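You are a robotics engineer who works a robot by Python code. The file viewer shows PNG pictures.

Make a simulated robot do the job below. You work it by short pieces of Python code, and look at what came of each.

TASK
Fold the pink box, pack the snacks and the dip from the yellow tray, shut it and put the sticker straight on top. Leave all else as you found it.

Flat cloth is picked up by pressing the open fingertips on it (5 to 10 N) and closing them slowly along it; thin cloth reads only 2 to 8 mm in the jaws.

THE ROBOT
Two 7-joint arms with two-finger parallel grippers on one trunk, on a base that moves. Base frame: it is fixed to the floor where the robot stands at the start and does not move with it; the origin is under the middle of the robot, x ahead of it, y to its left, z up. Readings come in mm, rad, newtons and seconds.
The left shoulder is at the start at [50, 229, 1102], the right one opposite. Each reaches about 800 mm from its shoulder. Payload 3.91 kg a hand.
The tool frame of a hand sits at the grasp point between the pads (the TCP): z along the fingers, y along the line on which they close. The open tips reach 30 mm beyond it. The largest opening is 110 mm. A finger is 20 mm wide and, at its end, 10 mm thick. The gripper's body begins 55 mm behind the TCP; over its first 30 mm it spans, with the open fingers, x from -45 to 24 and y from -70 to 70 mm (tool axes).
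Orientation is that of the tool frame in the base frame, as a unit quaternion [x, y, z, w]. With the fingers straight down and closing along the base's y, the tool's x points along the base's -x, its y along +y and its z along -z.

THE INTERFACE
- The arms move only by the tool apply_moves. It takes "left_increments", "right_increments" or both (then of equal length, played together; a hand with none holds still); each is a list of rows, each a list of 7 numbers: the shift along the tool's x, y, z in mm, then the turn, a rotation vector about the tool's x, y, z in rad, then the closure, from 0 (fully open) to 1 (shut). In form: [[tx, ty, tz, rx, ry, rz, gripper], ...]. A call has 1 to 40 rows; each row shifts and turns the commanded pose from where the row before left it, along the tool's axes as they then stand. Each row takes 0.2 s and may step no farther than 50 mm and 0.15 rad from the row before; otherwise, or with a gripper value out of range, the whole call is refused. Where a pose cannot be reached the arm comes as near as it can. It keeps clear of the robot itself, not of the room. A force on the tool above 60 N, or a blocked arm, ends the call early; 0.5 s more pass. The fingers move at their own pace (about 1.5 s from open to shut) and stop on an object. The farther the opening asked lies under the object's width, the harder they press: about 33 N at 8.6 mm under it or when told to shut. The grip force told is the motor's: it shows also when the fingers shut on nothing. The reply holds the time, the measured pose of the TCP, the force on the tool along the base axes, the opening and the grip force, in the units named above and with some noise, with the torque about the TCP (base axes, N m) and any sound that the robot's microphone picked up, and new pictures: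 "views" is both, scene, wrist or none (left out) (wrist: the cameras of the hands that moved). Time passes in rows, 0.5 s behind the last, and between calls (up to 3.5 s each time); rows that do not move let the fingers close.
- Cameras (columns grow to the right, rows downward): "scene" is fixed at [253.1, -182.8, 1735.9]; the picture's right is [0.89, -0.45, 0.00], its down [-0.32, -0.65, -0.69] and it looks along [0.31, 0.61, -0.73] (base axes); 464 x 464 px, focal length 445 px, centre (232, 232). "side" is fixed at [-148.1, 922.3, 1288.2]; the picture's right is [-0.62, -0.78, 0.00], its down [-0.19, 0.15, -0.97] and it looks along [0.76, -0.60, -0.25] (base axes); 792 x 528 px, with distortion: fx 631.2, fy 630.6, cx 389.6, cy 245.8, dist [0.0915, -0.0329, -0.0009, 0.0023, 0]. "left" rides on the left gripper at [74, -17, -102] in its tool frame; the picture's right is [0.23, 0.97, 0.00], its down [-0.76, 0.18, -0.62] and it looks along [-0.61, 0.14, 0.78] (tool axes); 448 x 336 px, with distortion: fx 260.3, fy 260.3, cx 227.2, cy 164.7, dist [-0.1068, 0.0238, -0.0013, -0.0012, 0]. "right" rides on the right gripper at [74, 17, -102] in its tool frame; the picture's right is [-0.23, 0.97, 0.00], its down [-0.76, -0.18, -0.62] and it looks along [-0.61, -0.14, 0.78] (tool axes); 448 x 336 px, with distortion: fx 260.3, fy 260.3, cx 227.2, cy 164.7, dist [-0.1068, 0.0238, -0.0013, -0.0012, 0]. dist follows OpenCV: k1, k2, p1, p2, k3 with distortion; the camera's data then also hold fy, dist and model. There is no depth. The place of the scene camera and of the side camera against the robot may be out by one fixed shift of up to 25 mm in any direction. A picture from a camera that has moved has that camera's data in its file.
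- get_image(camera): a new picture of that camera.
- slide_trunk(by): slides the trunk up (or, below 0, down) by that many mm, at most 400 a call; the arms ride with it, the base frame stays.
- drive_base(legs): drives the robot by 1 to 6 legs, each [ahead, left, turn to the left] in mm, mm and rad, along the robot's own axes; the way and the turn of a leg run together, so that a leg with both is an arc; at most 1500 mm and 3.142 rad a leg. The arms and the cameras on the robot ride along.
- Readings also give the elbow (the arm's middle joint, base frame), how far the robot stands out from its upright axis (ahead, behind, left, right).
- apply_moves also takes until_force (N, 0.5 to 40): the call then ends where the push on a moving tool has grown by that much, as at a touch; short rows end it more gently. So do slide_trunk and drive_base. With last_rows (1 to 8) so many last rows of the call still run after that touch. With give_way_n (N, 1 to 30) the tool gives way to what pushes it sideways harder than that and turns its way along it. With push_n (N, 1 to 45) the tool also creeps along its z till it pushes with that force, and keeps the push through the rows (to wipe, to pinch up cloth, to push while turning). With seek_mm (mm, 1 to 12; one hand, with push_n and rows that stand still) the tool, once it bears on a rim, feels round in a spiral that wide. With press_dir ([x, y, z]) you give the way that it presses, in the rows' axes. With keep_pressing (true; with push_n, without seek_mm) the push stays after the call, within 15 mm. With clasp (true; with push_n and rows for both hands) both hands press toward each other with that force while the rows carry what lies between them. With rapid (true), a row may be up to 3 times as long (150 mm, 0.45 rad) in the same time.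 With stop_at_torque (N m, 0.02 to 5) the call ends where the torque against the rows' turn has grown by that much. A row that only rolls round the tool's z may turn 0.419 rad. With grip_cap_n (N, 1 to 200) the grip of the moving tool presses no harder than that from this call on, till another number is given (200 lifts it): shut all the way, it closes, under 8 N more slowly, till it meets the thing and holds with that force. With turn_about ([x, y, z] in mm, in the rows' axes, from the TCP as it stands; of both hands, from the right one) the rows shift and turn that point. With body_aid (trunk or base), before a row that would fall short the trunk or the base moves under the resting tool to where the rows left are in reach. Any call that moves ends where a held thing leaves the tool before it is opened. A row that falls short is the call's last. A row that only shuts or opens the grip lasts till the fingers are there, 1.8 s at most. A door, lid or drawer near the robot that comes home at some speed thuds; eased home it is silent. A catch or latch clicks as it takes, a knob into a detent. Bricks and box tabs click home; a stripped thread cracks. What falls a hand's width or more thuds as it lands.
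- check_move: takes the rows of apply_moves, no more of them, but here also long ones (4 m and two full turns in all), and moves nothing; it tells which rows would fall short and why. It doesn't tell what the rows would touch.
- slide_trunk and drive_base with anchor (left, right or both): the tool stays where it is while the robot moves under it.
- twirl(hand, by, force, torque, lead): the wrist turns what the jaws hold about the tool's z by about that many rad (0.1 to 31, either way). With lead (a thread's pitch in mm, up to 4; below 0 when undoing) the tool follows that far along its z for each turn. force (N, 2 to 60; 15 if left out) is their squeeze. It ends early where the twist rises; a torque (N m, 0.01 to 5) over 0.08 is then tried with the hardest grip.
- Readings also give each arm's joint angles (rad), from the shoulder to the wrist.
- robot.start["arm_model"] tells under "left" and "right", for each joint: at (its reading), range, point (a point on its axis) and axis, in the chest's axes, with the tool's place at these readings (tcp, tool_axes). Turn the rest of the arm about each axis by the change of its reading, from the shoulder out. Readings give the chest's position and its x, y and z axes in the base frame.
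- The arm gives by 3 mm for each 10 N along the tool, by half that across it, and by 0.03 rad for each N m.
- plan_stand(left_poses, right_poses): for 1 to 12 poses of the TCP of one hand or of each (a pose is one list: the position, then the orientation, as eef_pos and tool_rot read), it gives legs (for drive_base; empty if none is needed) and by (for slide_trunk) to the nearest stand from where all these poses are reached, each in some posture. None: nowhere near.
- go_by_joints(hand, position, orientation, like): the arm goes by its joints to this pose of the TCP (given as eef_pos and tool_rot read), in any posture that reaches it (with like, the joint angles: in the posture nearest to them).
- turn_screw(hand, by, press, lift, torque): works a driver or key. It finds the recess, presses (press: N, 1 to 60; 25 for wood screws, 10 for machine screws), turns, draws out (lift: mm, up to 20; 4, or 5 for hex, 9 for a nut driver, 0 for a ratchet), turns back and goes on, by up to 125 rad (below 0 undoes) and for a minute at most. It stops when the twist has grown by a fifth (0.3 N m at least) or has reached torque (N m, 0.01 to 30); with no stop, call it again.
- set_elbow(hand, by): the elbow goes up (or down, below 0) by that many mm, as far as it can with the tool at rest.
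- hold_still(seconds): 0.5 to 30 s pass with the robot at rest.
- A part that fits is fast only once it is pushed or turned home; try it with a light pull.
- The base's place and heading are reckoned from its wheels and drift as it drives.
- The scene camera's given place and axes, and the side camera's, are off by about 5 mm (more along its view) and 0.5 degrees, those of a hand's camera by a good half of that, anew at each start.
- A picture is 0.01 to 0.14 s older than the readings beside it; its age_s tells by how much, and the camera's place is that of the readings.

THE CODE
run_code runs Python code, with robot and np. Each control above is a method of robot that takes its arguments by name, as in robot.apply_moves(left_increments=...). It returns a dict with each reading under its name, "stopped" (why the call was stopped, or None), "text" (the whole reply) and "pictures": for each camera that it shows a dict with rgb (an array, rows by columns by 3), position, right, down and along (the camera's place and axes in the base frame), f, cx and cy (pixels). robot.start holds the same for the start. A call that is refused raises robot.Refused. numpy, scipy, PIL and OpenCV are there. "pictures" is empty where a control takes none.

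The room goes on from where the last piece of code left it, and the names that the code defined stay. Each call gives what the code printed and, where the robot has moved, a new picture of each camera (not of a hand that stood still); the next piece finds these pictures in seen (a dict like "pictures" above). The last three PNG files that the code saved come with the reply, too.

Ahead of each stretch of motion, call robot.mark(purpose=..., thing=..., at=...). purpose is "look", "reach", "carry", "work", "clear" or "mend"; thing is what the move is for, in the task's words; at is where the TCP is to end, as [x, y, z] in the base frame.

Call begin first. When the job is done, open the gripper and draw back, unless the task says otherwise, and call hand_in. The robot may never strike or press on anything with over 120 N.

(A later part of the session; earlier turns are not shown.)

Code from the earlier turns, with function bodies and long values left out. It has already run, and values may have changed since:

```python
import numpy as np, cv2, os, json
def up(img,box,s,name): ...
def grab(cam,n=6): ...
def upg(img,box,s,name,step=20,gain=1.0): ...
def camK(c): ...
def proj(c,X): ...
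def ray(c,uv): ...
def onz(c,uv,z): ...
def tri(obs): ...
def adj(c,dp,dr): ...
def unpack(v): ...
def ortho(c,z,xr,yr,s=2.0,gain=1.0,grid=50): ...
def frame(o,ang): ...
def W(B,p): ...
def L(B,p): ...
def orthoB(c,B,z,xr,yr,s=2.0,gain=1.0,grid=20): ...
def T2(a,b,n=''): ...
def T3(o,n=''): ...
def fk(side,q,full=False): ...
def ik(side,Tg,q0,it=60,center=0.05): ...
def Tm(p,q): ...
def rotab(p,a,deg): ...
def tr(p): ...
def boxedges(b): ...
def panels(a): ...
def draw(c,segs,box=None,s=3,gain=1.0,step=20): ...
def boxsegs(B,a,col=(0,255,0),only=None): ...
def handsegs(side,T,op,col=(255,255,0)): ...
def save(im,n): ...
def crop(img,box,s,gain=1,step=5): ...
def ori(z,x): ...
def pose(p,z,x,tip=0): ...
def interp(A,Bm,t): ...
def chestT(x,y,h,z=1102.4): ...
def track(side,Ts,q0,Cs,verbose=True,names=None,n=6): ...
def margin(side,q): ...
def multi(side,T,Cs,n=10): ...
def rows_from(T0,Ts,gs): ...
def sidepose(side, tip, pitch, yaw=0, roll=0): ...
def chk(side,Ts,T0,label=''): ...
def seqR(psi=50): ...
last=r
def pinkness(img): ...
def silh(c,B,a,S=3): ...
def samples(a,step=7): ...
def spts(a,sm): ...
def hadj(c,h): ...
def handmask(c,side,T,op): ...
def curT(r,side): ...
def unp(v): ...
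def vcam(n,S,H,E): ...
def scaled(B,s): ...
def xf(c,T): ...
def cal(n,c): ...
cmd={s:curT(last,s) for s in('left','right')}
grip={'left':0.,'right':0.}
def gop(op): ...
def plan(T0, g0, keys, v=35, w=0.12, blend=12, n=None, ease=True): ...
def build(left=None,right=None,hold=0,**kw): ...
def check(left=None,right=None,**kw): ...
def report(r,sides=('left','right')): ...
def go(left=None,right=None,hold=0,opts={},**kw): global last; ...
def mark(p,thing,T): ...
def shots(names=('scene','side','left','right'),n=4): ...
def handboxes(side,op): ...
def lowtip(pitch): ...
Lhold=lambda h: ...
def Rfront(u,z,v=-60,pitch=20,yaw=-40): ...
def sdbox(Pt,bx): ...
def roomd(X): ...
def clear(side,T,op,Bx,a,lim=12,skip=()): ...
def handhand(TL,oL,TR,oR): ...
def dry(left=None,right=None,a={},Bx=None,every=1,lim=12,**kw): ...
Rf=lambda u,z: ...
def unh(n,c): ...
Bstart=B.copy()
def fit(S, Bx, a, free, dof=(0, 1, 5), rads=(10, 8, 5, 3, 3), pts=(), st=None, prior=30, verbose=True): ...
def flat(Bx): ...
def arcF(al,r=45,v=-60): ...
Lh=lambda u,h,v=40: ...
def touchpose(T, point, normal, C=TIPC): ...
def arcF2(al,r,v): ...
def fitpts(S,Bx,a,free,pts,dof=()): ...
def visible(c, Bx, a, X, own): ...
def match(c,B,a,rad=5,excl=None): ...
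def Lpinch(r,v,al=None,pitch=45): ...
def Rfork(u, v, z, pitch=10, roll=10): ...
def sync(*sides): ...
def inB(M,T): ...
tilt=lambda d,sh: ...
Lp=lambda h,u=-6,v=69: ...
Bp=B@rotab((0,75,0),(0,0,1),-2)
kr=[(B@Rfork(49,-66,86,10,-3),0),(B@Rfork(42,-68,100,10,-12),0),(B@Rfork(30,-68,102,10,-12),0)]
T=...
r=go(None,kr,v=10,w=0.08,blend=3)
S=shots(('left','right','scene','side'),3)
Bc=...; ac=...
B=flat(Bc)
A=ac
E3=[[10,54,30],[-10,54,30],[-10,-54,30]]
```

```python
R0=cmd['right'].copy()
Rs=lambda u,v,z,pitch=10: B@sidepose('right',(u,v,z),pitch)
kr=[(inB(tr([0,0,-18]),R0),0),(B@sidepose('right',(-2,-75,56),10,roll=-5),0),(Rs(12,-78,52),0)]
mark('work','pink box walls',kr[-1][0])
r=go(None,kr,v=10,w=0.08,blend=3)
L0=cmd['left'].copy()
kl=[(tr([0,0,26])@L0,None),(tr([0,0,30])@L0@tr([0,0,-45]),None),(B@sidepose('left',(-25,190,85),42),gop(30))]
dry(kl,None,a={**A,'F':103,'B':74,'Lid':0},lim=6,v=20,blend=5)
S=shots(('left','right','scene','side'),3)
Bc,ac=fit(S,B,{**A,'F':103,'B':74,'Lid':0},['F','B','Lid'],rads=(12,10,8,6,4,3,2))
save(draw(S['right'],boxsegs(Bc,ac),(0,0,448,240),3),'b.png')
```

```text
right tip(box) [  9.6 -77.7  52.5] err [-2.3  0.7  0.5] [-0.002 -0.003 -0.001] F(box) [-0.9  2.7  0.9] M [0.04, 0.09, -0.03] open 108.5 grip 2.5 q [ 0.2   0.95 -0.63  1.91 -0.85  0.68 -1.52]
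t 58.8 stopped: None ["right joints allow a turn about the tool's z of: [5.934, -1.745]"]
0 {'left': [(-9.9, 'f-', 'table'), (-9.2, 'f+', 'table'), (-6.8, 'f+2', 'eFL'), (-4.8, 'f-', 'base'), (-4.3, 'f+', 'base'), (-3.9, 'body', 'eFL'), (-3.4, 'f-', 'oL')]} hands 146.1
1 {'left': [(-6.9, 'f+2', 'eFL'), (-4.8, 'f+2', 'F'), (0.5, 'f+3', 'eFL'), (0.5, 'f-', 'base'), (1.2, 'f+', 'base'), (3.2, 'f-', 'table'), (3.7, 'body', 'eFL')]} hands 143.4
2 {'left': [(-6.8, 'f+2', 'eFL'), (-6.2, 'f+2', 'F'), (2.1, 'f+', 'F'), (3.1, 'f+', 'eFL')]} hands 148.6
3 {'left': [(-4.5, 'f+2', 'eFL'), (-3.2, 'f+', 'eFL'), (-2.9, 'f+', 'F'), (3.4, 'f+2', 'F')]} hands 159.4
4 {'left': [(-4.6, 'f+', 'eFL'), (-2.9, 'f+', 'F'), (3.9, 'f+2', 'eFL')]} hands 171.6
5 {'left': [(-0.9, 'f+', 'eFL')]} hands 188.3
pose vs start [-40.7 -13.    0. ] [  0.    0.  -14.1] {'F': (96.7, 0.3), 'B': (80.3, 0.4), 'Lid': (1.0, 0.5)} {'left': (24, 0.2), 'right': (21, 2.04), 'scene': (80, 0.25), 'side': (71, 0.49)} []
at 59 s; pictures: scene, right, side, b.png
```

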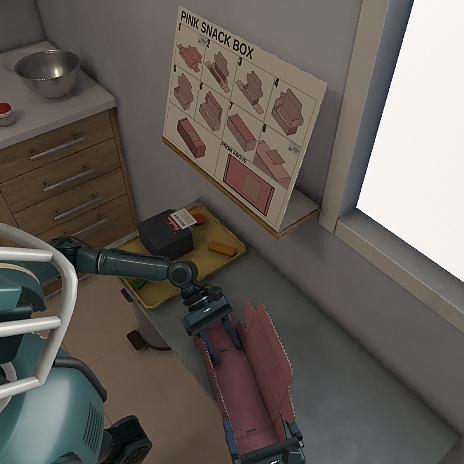

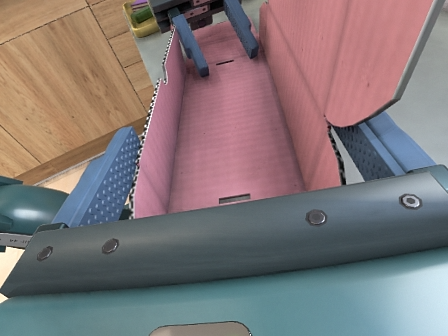

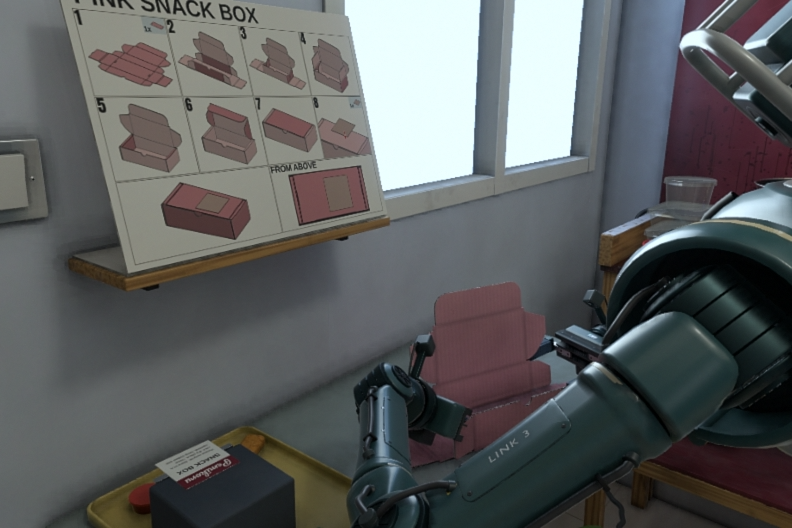

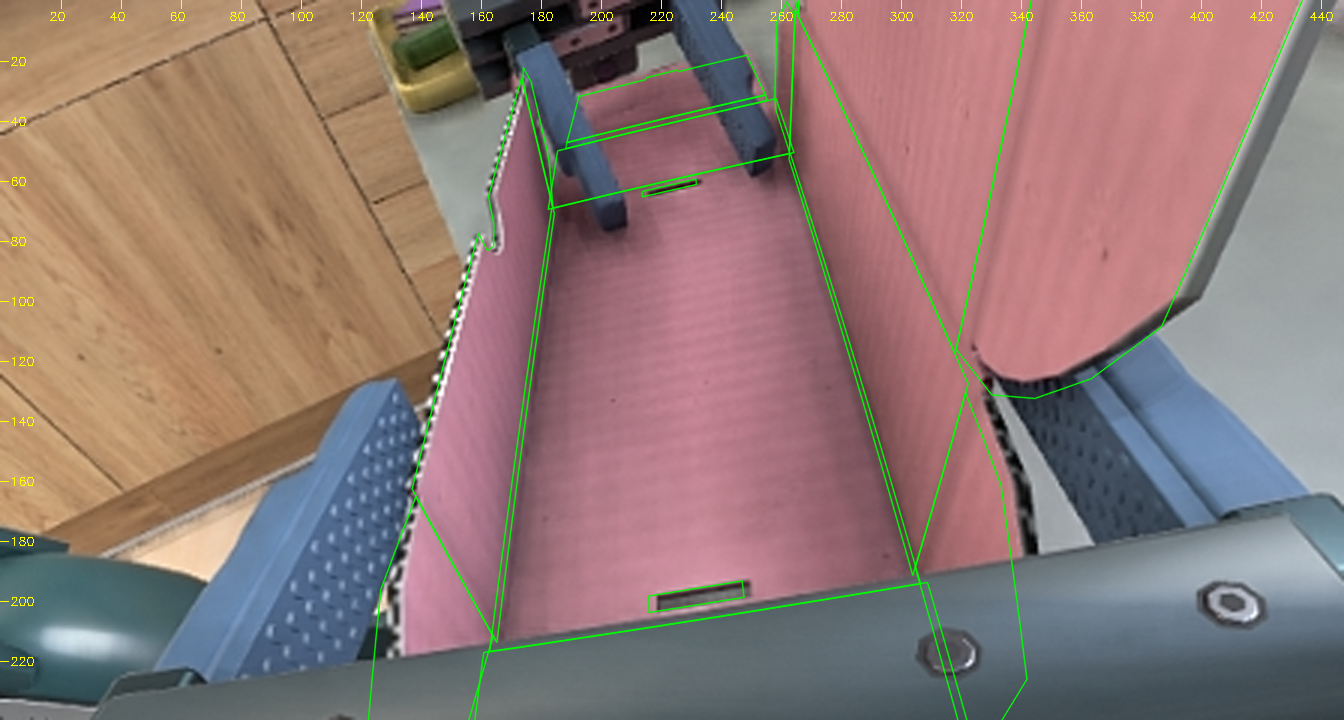

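```python
B=flat(Bc); A=ac
kl=[(tr([0,0,27])@L0,None),(B@sidepose('left',(6,100,34),37,yaw=6),gop(34)),(B@sidepose('left',(-2,148,62),40),gop(30)),(B@sidepose('left',(-25,190,85),42),gop(30))]
dry(kl,None,a=A,lim=4,v=20,blend=5)
def sq(d,u=0,r=44,v=-79):
    a=np.radians(d); h=49.5-r*np.sin(a)+1.5*np.cos(a); z=-1.5+r*np.cos(a)+1.5*np.sin(a)
    return (B@sidepose('right',(u,v,z+9.85),10),gop(2*h))
ks=[sq(5,9),sq(15,6),sq(25,3),sq(35,1),sq(45,0),sq(54,0)]
T,g=ks[-1]; print(110*(1-g),clear('right',T,110*(1-g),B,{'F':143,'B':143},8),clear('left',kl[-1][0],30,B,{'F':143,'B':143},25))
mark('clear','pink box',kl[-1][0])
r=go(kl,None,v=20,blend=5); report(r,['right'])
S=shots(('left','right','scene','side'),3)
Bc,ac=fit(S,B,A,['F','B','Lid'],rads=(12,10,8,6,4,3,2))
print(L(Bc,W(curT(last,'right'),[0,0,30])))
save(draw(S['left'],boxsegs(Bc,ac),(0,0,448,240),3),'b.png')
```

```text
0 {'left': [(-9.6, 'f-', 'table'), (-8.8, 'f+', 'table'), (-5.1, 'body', 'eFL'), (-5.0, 'f+', 'base'), (-5.0, 'f-', 'base'), (-4.6, 'f+3', 'eFL'), (-3.5, 'f-', 'oL')]} hands 146.0
1 {'left': [(-4.2, 'f+2', 'eFL'), (0.3, 'f+2', 'F'), (0.3, 'f+3', 'eFL'), (1.6, 'f-', 'base'), (2.3, 'f+', 'base'), (3.3, 'body', 'eFL')]} hands 143.3
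2 {'left': [(3.9, 'f+2', 'eFL')]} hands 151.5
29.56986025188204 [(-4.8, 'f-2', 'wR'), (-1.0, 'f-', 'wR'), (-0.6, 'f-', 'Lid'), (2.0, 'f+', 'B'), (2.0, 'f-', 'F'), (4.1, 'f+', 'eBR'), (4.1, 'f-', 'eFR')] []
left tip(box) [-26.  190.1  85.3] err [-1.   0.3  0.2] [-0.005  0.     0.   ] F(box) [ 0.2 -0.4  0.3] M [0.0, 0.0, -0.03] open 30.4 grip 0.1 q [ 0.83  0.92 -0.81  1.66  1.96 -1.46  1.88]
t 61.3 stopped: None ["left joints allow a turn about the tool's z of: [4.887, -1.222]"]
right tip(box) [ 11.3 -77.5  51.7] err [-1.8  0.6 -0.3] [-0.001 -0.004 -0.002] F(box) [0.8 0.1 0.1] M [0.01, 0.04, -0.01] open 108.5 grip 1.1 q [ 0.2   0.95 -0.63  1.91 -0.85  0.68 -1.53]
t 61.3 stopped: None ["left joints allow a turn about the tool's z of: [4.887, -1.222]"]
pose vs start [-40.8 -11.8   0. ] [  0.    0.  -13.6] {'F': (98.4, 0.3), 'B': (80.6, 0.4), 'Lid': (-0.1, 0.5)} {'left': (39, 0.76), 'right': (62, 0.5), 'scene': (127, 0.27), 'side': (73, 0.5)} []
[ 11.02965388 -78.74946566  51.7187199 ]
at 61 s; pictures: scene, left, side, b.png
```

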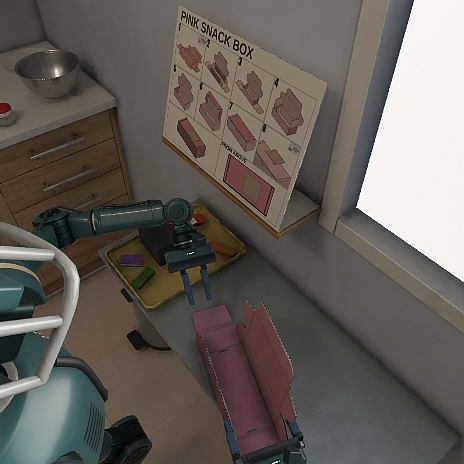

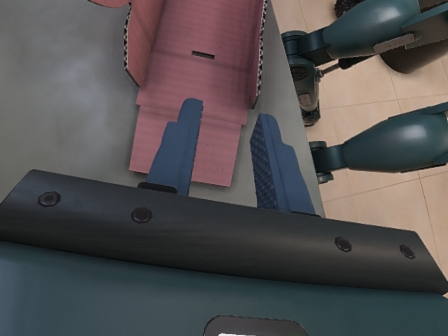

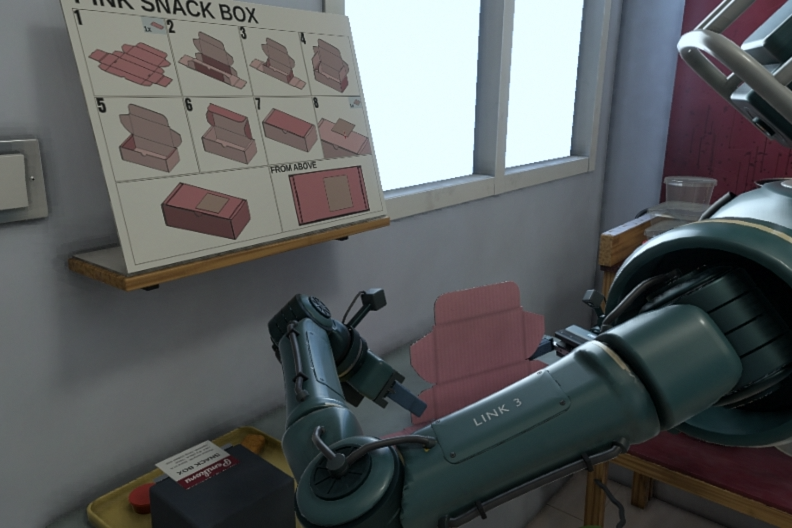

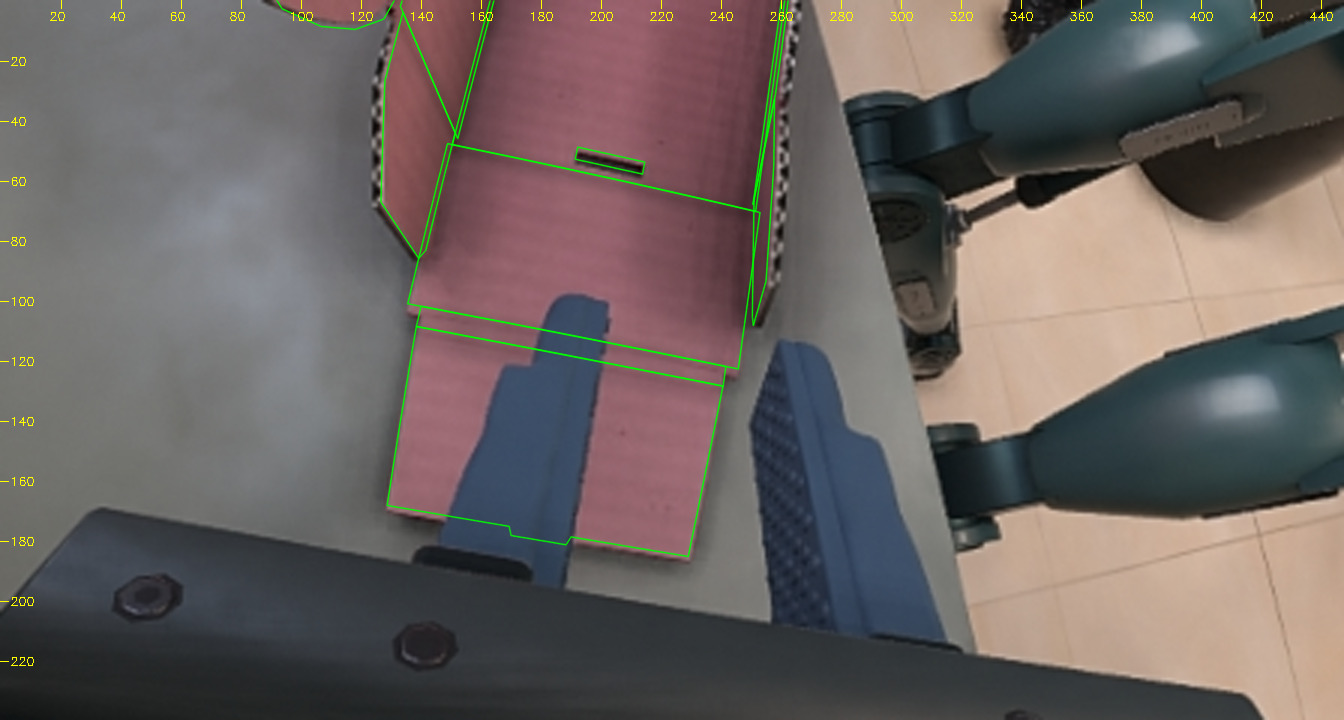

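```python
B=flat(Bc); A=ac
ks=[sq(5,9),sq(15,7),sq(25,5),sq(35,3)]
mark('work','pink box walls',ks[-1][0])
r=go(None,ks,v=16,blend=2,hold=1,n=None)
S=shots(('left','right','scene','side'),3)
Bc,ac=fit(S,B,{**A,'F':128,'B':121},['F','B','Lid'],dof=range(6),rads=(12,10,8,6,4,3,2))
print(L(Bc,W(curT(last,'right'),[0,0,30])))
save(draw(S['left'],boxsegs(Bc,ac),(0,0,448,240),3),'b.png')
save(draw(S['right'],boxsegs(Bc,ac),(0,0,448,240),3),'c.png')
```

```text
right tip(box) [  0.9 -79.5  44.6] err [-2.3 -0.2 -0.8] [ 0.004 -0.005 -0.004] F(box) [ 0.8 -0.8  2.6] M [0.08, 0.01, -0.05] open 51.7 grip 2.7 q [ 0.16  0.95 -0.62  1.92 -0.84  0.68 -1.56]
t 62.6 stopped: None ["right joints allow a turn about the tool's z of: [5.934, -1.745]"]
pose vs start [-60.8  -5.4   3.4] [ -1.1  -5.7 -16.6] {'F': (143.7, 1.3), 'B': (86.4, 0.9), 'Lid': (32.0, 1.0)} {'left': (40, 0.26), 'right': (43, 0.6), 'scene': (89, 0.25), 'side': (10, 0.7)} []
[ 29.99520069 -79.95399743  38.02122458]
at 63 s; pictures: scene, right, side, b.png, c.png
```

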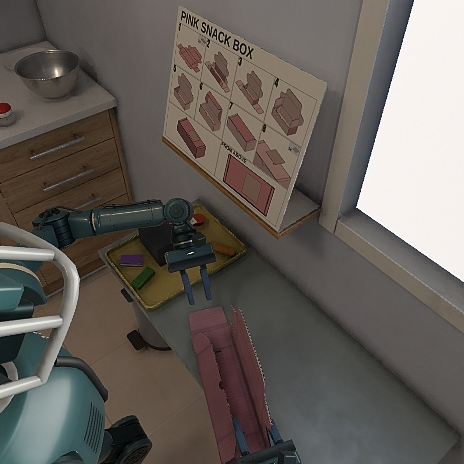

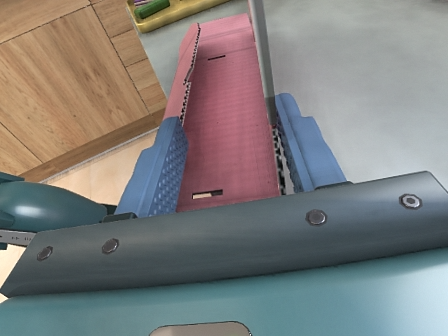

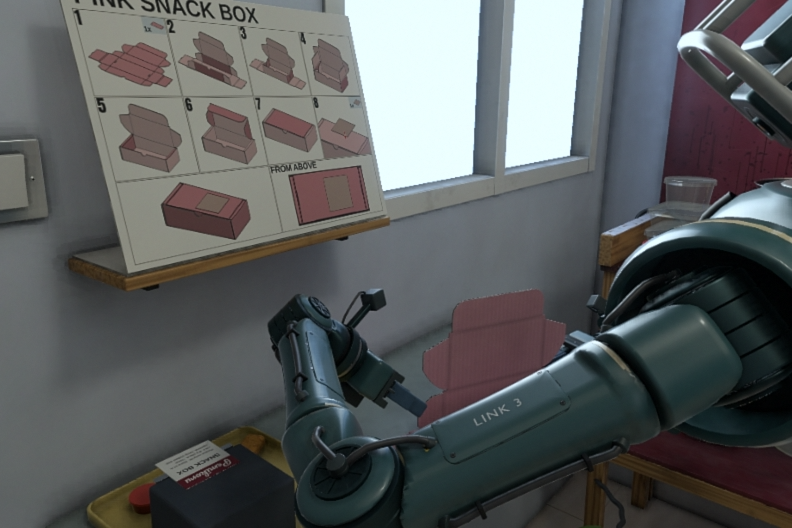

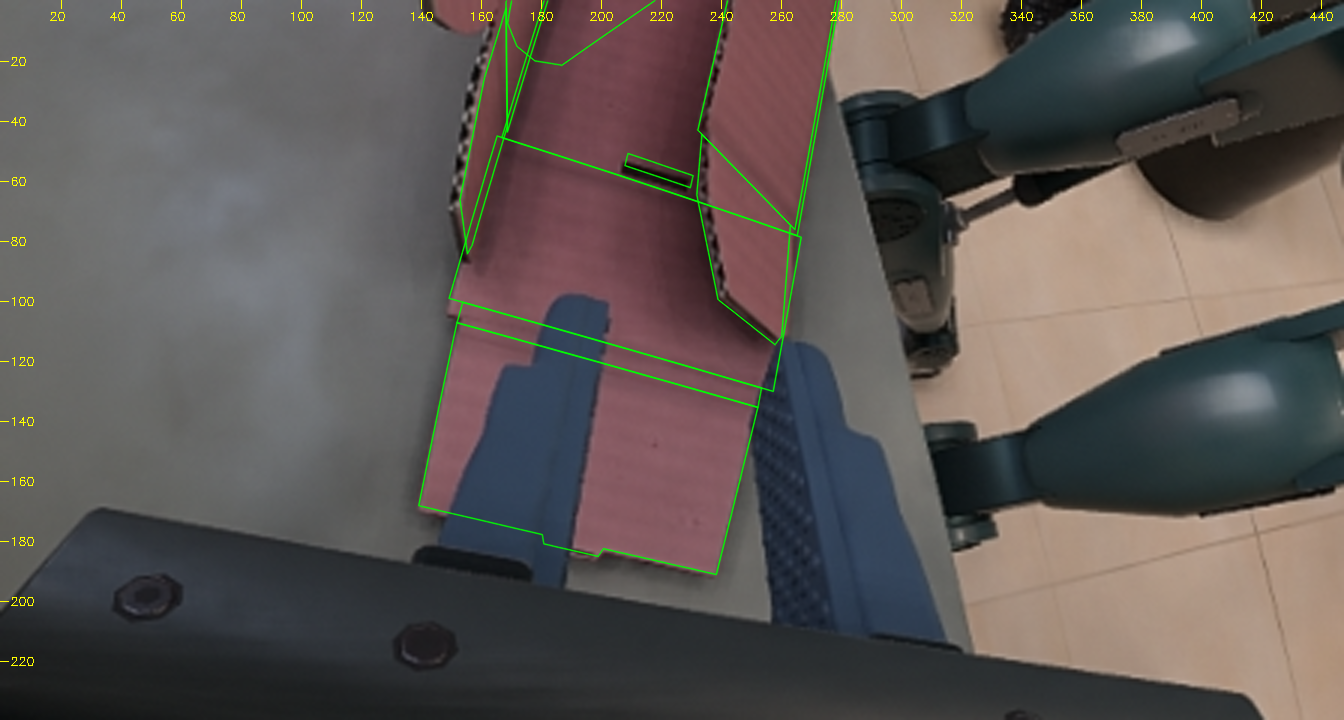

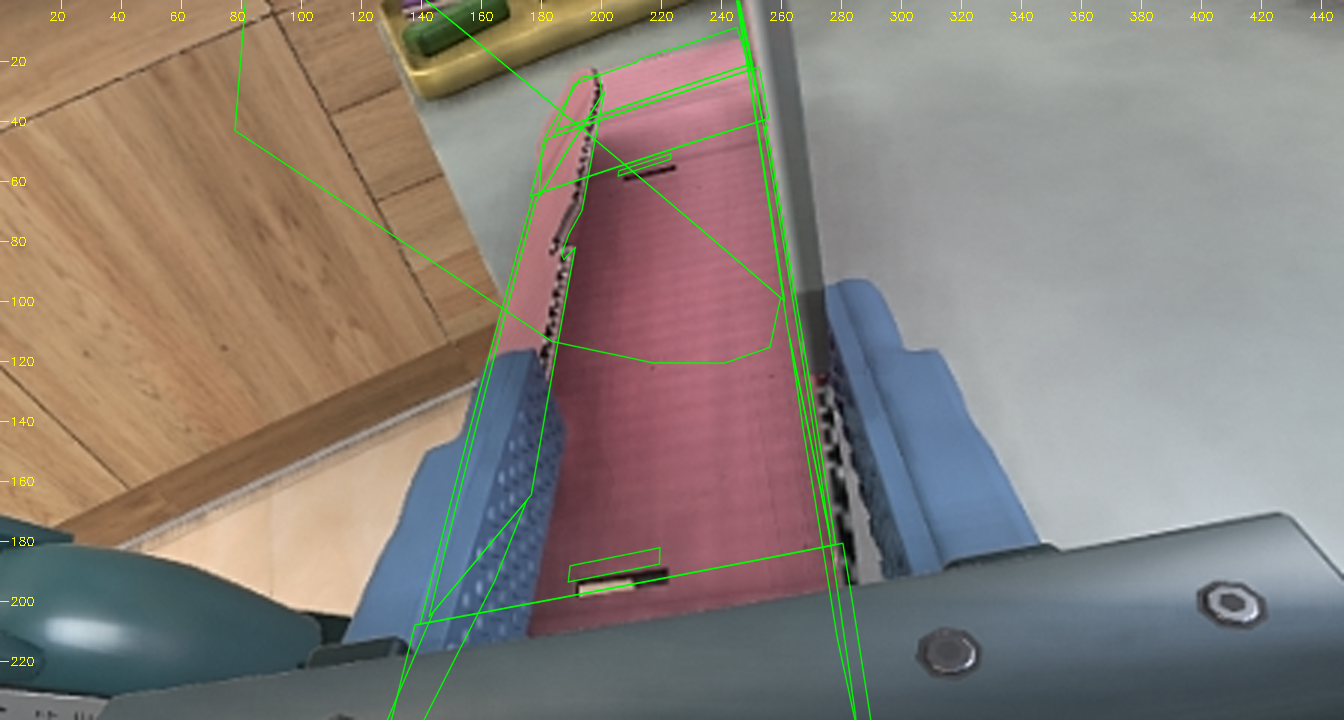

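```python
pts=[('right','slotL',0,(207,59)),('right','slotL',1,(224.5,56)),('right','slotR',0,(192.5,193.5)),('right','slotR',1,(222,188.5)),('left','slotL',0,(228.5,59)),('left','slotL',1,(208,53.5)),('right','F',2,(187,83)),('right','F',6,(192,68))]
Bc,ac=fit(S,flat(Bc),{**A,'F':138,'B':92,'Lid':0},['F','B','Lid'],dof=range(6),rads=(8,6,4,3,2),pts=pts)
print(L(Bc,W(curT(last,'right'),[[-10,25.8,30],[-10,-25.8,30],[10,25.8,30]])).round(1))
save(draw(S['right'],boxsegs(Bc,ac),(0,0,448,240),3),'c.png')
save(draw(S['scene'],boxsegs(Bc,ac),(160,280,320,464),6,1.6),'a.png')
```

```text
pose vs start [-60.8  -5.8  -0.8] [  0.4  -2.  -16.7] {'F': (137.9, 0.3), 'B': (88.6, 0.3), 'Lid': (-0.2, 0.3)} {'left': (51, 0.35), 'right': (94, 0.54), 'scene': (126, 0.25), 'side': (63, 0.46)} [[-0.8, 0.8], [-0.5, -0.6], [-0.7, -1.0], [-0.2, -0.5], [1.5, -0.2], [0.2, -1.2], [2.4, -0.5], [-0.3, 2.0]]
[[ 53.1 -79.4  34.9]
 [  1.6 -81.9  36.4]
 [ 53.5 -75.8  54.5]]
at 63 s; pictures: c.png, a.png
```

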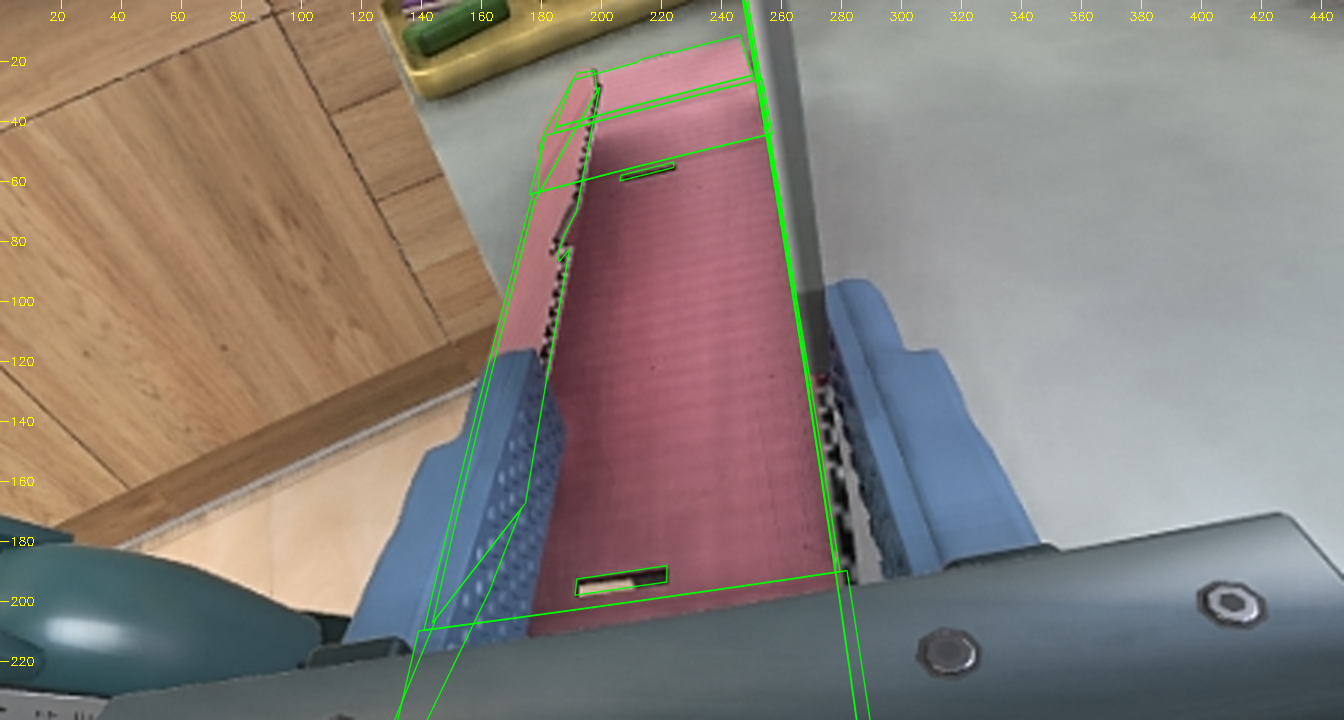

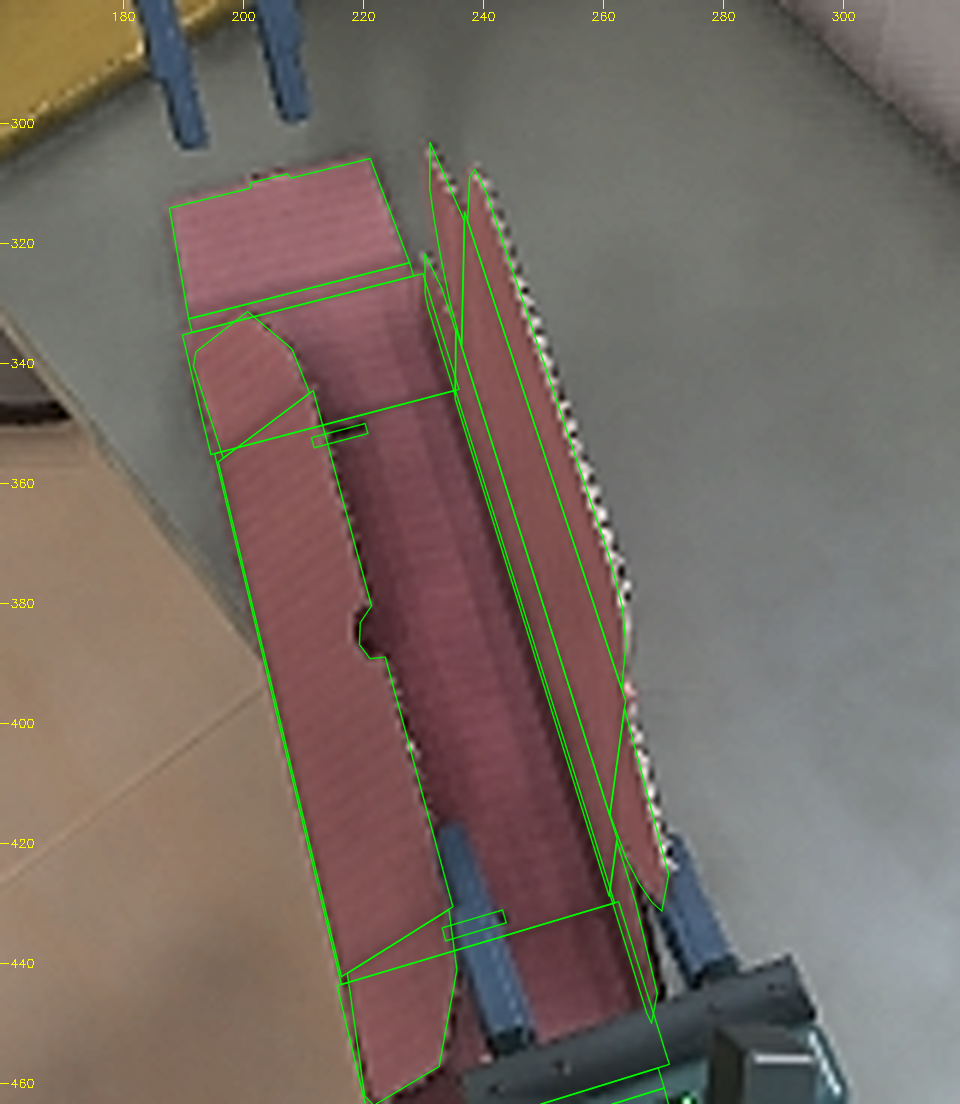

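```python
B=flat(Bc); A=ac
R0=cmd['right'].copy(); g0=grip['right']
kr=[(inB(tr([20,0,-1]),R0),gop(80)),(inB(tr([45,0,-1]),R0),0),(inB(tr([74,0,-1]),R0),0),(inB(tr([72,0,12]),R0),0),(inB(tr([70,0,24]),R0),0)]
mark('mend','pink box',kr[-1][0])
r=go(None,kr,v=11,blend=4,hold=2)
S=shots(('left','right','scene','side'),3)
Bt=B@tr([26,0,0])@rotab((0,0,0),(0,0,1),11)
Bc,ac=fit(S,Bt,{**A,'F':78,'B':52,'Lid':0},['F','B','Lid'],rads=(14,12,10,8,6,4,3,2))
save(draw(S['right'],boxsegs(Bc,ac),(0,0,448,240),3),'c.png')
save(draw(S['scene'],boxsegs(Bc,ac),(160,260,360,464),5,1.6),'a.png')
```

```text
right tip(box) [ 96.8 -80.   66.9] err [-1.6 -0.9 -2.2] [-0.005 -0.001 -0.006] F(box) [0.  1.  0.9] M [-0.05, -0.02, -0.01] open 110.0 grip 0.1 q [ 0.39  0.89 -0.66  1.72 -0.84  0.81 -1.48]
t 65.7 stopped: None ["right joints allow a turn about the tool's z of: [5.585, -1.745]"]
pose vs start [-80.3   8.1   0. ] [  0.    0.  -24.4] {'F': (79.2, 0.3), 'B': (48.9, 0.4), 'Lid': (-1.0, 0.5)} {'left': (39, 0.35), 'right': (91, 0.83), 'scene': (123, 0.35), 'side': (49, 0.44)} []
at 66 s; pictures: scene, right, side, c.png, a.png
```

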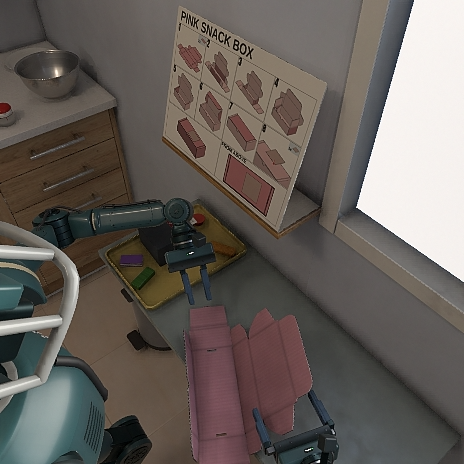

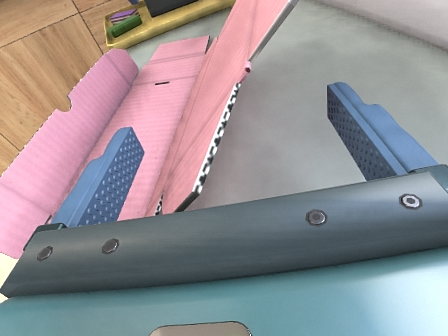

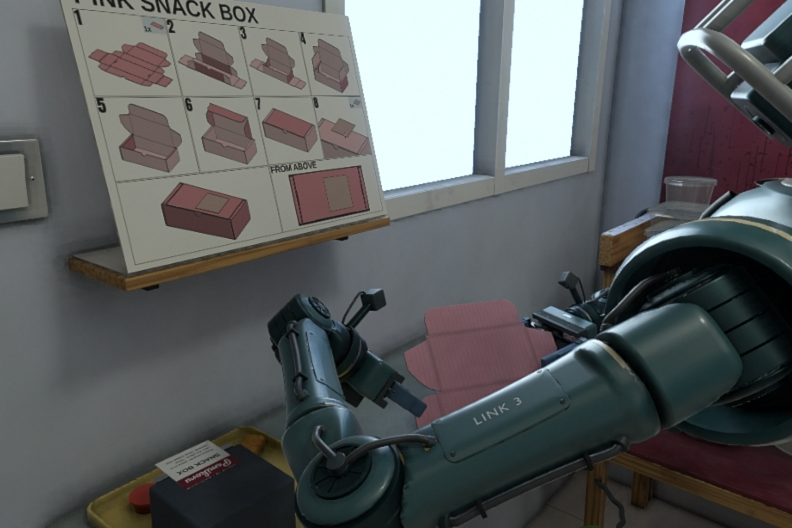

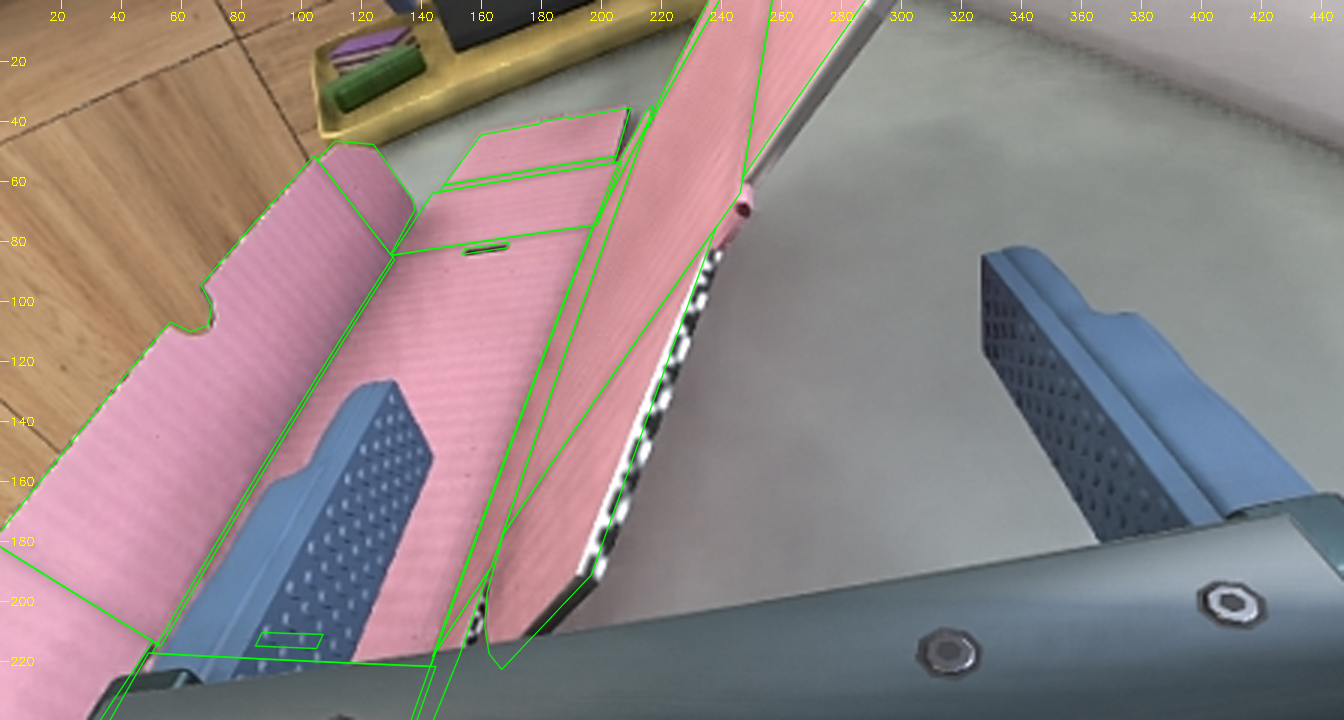

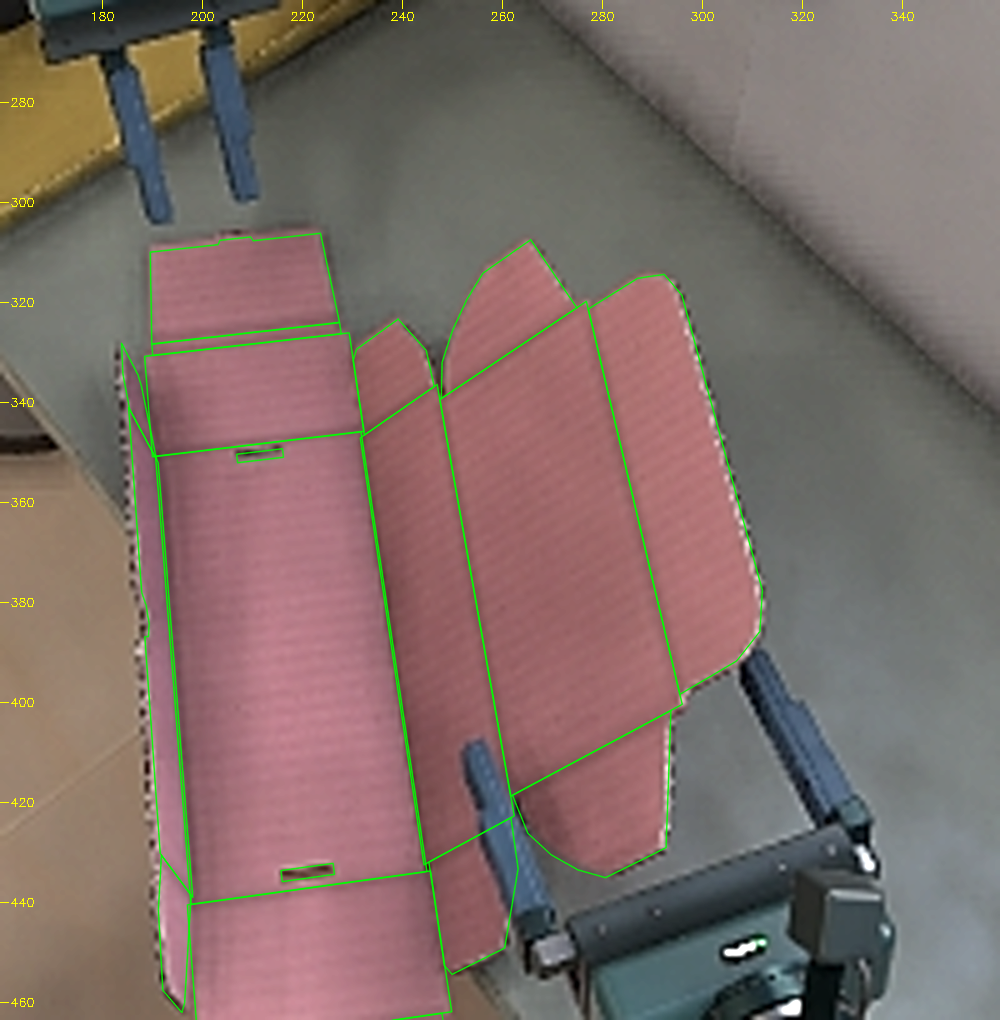

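```python
B=flat(Bc); A=ac; A['Lid']=0
sync('left','right')
Lq=lambda r_,v_,du=0: B@tr([du,0,0])@Lpinch(r_,v_,pitch=28)
kl=[(Lq(66,172,-4),gop(28)),(Lq(40,124,-3),gop(26)),(Lq(14,75,-1),gop(22))]
dry(kl,None,a=A,lim=7,v=18,blend=5); check(kl,None)
print(clear('left',kl[-1][0],3,B,{**A,'B':143},12,skip=('F','eFL')))
save(draw(S['left'],boxsegs(Bc,ac),(0,0,448,240),3),'b.png')
```

```text
10 {'left': [(5.7, 'f+', 'table')]} hands 191.3
11 {'left': [(3.6, 'f+', 'table'), (6.7, 'f-', 'base')]} hands 187.3
9 rows: every row is in reach
[(0.3, 'body', 'wL'), (4.6, 'f-', 'base'), (4.8, 'f+', 'table'), (5.3, 'f+', 'base'), (5.6, 'f-3', 'wL'), (7.2, 'f-', 'table'), (8.8, 'f-2', 'wL')]
at 66 s; pictures: scene, side, b.png
```

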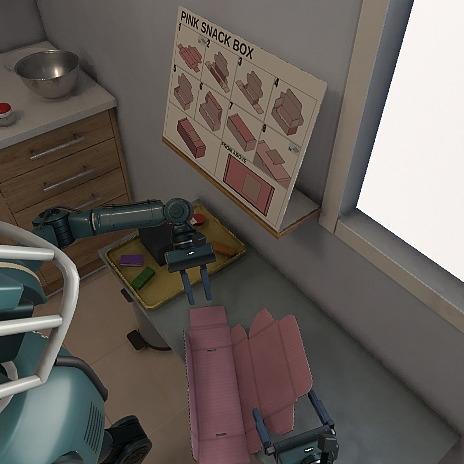

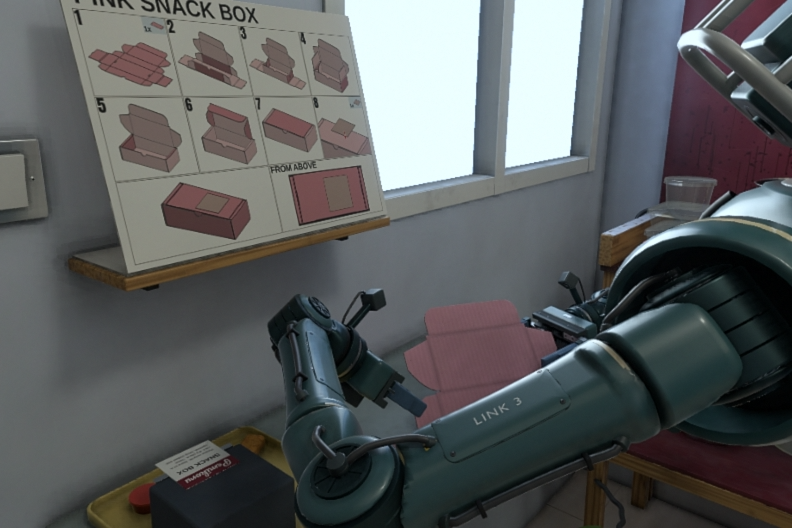

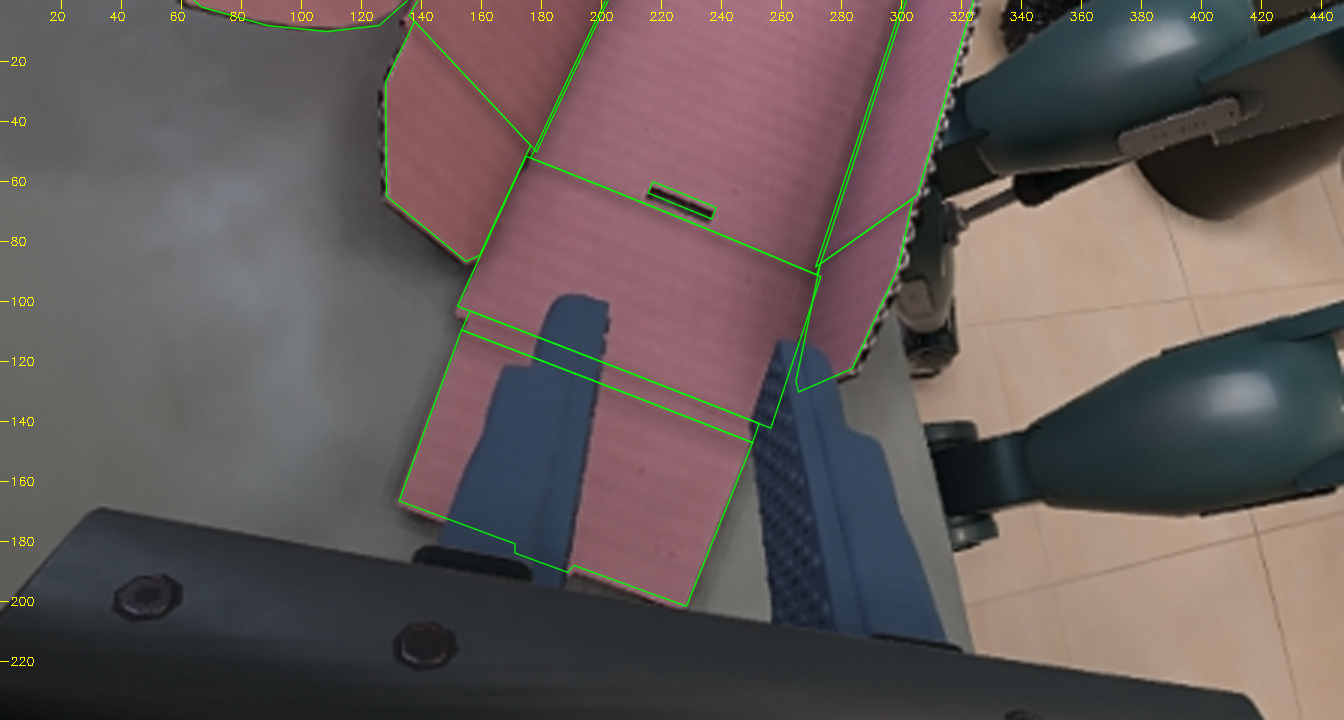

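```python
Lq=lambda r_,v_,du=0: B@tr([du,0,0])@Lpinch(r_,v_,pitch=27)
kl=[(Lq(66,172,-4),gop(28)),(Lq(40,124,-3),gop(26)),(Lq(14,76,-0.5),gop(20))]
mark('mend','pink box',kl[-1][0])
r=go(kl,None,v=18,blend=5)
r=go([(cmd['left'],1)],None,hold=2)
S=shots(('left','right','scene','side'),3)
Bc,ac=fit(S,B,A,['F','B'],rads=(6,4,3,2))
B=flat(Bc); A=ac; Grel=np.linalg.inv(B)@cmd['left']
Bt=Bstart@tr([-8,-8,0])
kl=[(tr([0,0,2])@interp(B,Bt,0.3)@Grel,None),(tr([0,0,2])@interp(B,Bt,0.7)@Grel,None),(Bt@Grel,None)]
Rrel=np.linalg.inv(B)@cmd['right']; Rt=Rfork(116,-70,64,10,8)
print(L(B,W(cmd['right'],E3)).round(1))
for t in (0,0.3,0.6,1): print(t,clear('right',interp(Rrel,Rt,t),110,np.eye(4),A,12))
kr=[(interp(B,Bt,t)@interp(Rrel,Rt,t),0) for t in (0.3,0.7,1)]
check(kl,kr)
```

```text
left tip(box) [-51.5  76.4  14.3] err [ 1.1 -0.   1.6] [ 0.003 -0.006 -0.   ] F(box) [-0.5  0.   0.9] M [-0.02, 0.0, -0.04] open 19.8 grip 0.0 q [ 0.54  0.84 -0.84  1.73  2.03 -1.25  1.47]
t 68.7 stopped: None ["left joints allow a turn about the tool's z of: [4.538, -1.571]"]
left tip(box) [-51.5  76.3  14.4] err [ 1.1 -0.   1.7] [ 0.001 -0.004 -0.   ] F(box) [-0.   0.7 -0.4] M [0.0, -0.09, 0.05] open 2.5 grip 32.7 q [ 0.54  0.84 -0.84  1.73  2.03 -1.25  1.47]
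t 69.9 stopped: None ["left joints allow a turn about the tool's z of: [4.538, -1.571]"]
pose vs start [-80.4   9.4   0. ] [  0.    0.  -24.7] {'F': (80.6, 0.3), 'B': (47.3, 0.1)} {'left': (9, 0.26), 'right': (71, 0.76), 'scene': (105, 0.28), 'side': (47, 0.28)} []
[[183.8 -59.7  76.9]
 [184.5 -63.2  57.2]
 [ 78.4 -83.3  56.9]]
0 []
0.3 [(11.3, 'body', 'wR')]
0.6 [(10.1, 'body', 'wR')]
1 [(-0.7, 'f+2', 'wR'), (3.5, 'f+', 'wR'), (3.6, 'f+', 'Lid'), (3.8, 'f+2', 'Lid'), (5.1, 'f+3', 'wR')]
6 rows: every row is in reach
at 70 s; pictures: scene, left, side
```

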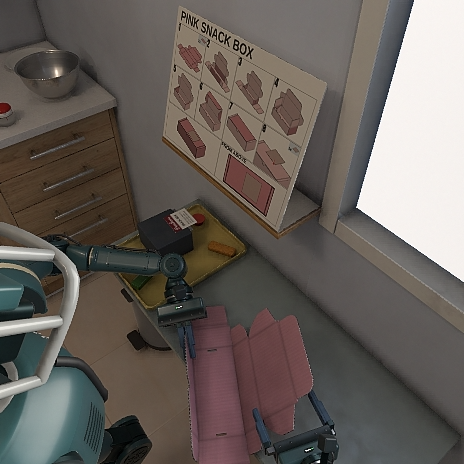

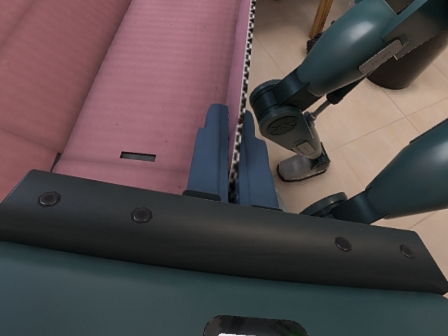

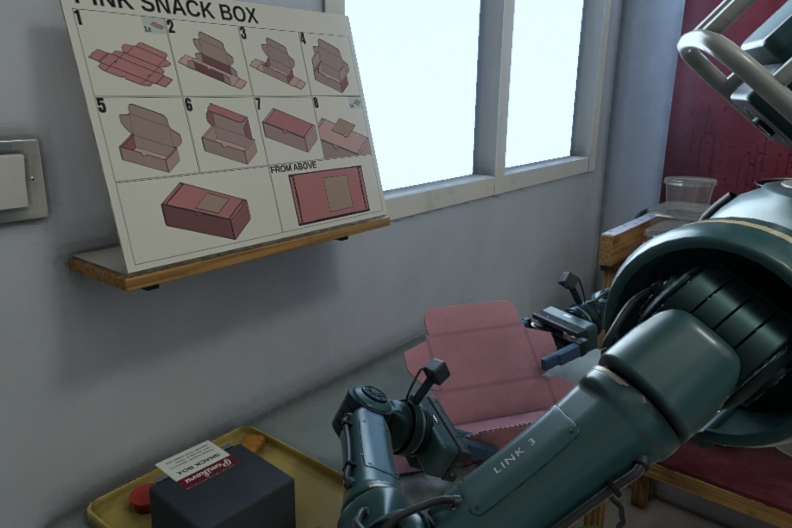

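```python
Bt=Bstart@tr([-2,-8,0])@rotab((0,0,0),(0,0,1),1.5)
kl=[(tr([0,0,1])@interp(B,Bt,t)@Grel,None) for t in (0.3,0.7)]+[(tr([0,0,-1.5])@Bt@Grel,None)]
Rt=Rfork(123,-70,64,10,8)
kr=[(interp(B,Bt,t)@interp(Rrel,Rt,t),0) for t in (0.3,0.7,1)]
mark('mend','pink box',kl[-1][0])
r=go(kl,kr,v=16,w=0.06,blend=5)
S=shots(('left','right','scene','side'),3)
Bc,ac=fit(S,Bt,A,['F','B'],rads=(8,6,4,3,2))
B=flat(Bc); A=ac
save(draw(S['right'],boxsegs(Bc,ac),(0,0,448,240),3),'c.png')
def pushB(th,r_,v_=-70,roll=0,op=110):
    a=np.radians(th); n=np.array([-np.sin(a),0,np.cos(a)]); p=np.array([49.5+r_*np.cos(a),v_,-1.5+r_*np.sin(a)])-1.5*n
    return B@touchpose(sidepose('right',(0,0,0),10,roll=roll),p,n,np.array([[10,op/2,30],[-10,op/2,30]]))
path=[(55,90,6),(70,85,3),(85,78,0),(100,70,0),(115,60,0),(128,52,0),(138,47,0),(146,45,0)]
for th,r_,ro in path: print(th,clear('right',pushB(th,r_,roll=ro),110,B,{**A,'B':th},7))
```

```text
left tip(box) [-0.5 64.  12.8] err [1.8 2.8 1.6] [ 0.004 -0.006 -0.001] F(box) [-3.   1.5  5.4] M [0.03, 0.02, -0.07] open 2.5 grip 32.9 q [ 0.43  0.88 -0.84  1.92  1.79 -0.76  1.86]
right tip(box) [170.  -19.2  63.3] err [-0.9 -1.1  1.4] [ 0.001 -0.005 -0.002] F(box) [-1.2 -0.3  0.7] M [-0.02, 0.01, 0.04] open 110.0 grip 0.0 q [ 0.76  0.58 -0.81  1.17 -0.84  1.27 -1.45]
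t 72.2 stopped: None ["left joints allow a turn about the tool's z of: [4.887, -1.222]", "right joints allow a turn about the tool's z of: [5.236, -1.571]"]
pose vs start [-1.7 -7.2  0. ] [0.  0.  1.3] {'F': (79.7, 0.3), 'B': (47.2, 0.2)} {'left': (9, 0.04), 'right': (51, 0.87), 'scene': (134, 0.62), 'side': (93, 0.46)} []
55 [(-2.1, 'f+2', 'wR'), (0.9, 'f+', 'Lid'), (1.3, 'f+', 'wR'), (1.8, 'f+2', 'Lid'), (5.1, 'f+3', 'wR')]
70 [(-0.5, 'f+2', 'wR'), (1.8, 'f+', 'wR'), (2.0, 'f+', 'Lid'), (2.4, 'f+2', 'Lid'), (5.0, 'f+3', 'wR')]
85 [(1.7, 'f+2', 'wR'), (2.3, 'f+', 'Lid'), (2.3, 'f+', 'wR'), (2.4, 'f+2', 'Lid'), (4.6, 'f+3', 'wR')]
100 [(2.8, 'f+', 'Lid'), (3.1, 'f+', 'wR'), (3.3, 'f+2', 'wR'), (3.8, 'f+2', 'Lid')]
115 [(2.4, 'f+', 'Lid'), (4.0, 'f+', 'wR'), (4.5, 'f+2', 'wR'), (4.6, 'f+2', 'Lid'), (5.1, 'f+', 'B')]
128 [(2.7, 'f+', 'B'), (3.8, 'f+', 'Lid'), (4.8, 'f+', 'wR'), (4.8, 'f+2', 'B'), (5.0, 'f+2', 'Lid'), (5.2, 'f+2', 'wR'), (6.0, 'f+2', 'eBR')]
138 [(2.7, 'f+', 'B'), (5.4, 'f+2', 'B'), (6.0, 'f+2', 'eBR')]
146 [(2.1, 'f+', 'B'), (6.1, 'f+2', 'B'), (6.5, 'f+2', 'eBR')]
at 72 s; pictures: scene, right, left, side, c.png
```

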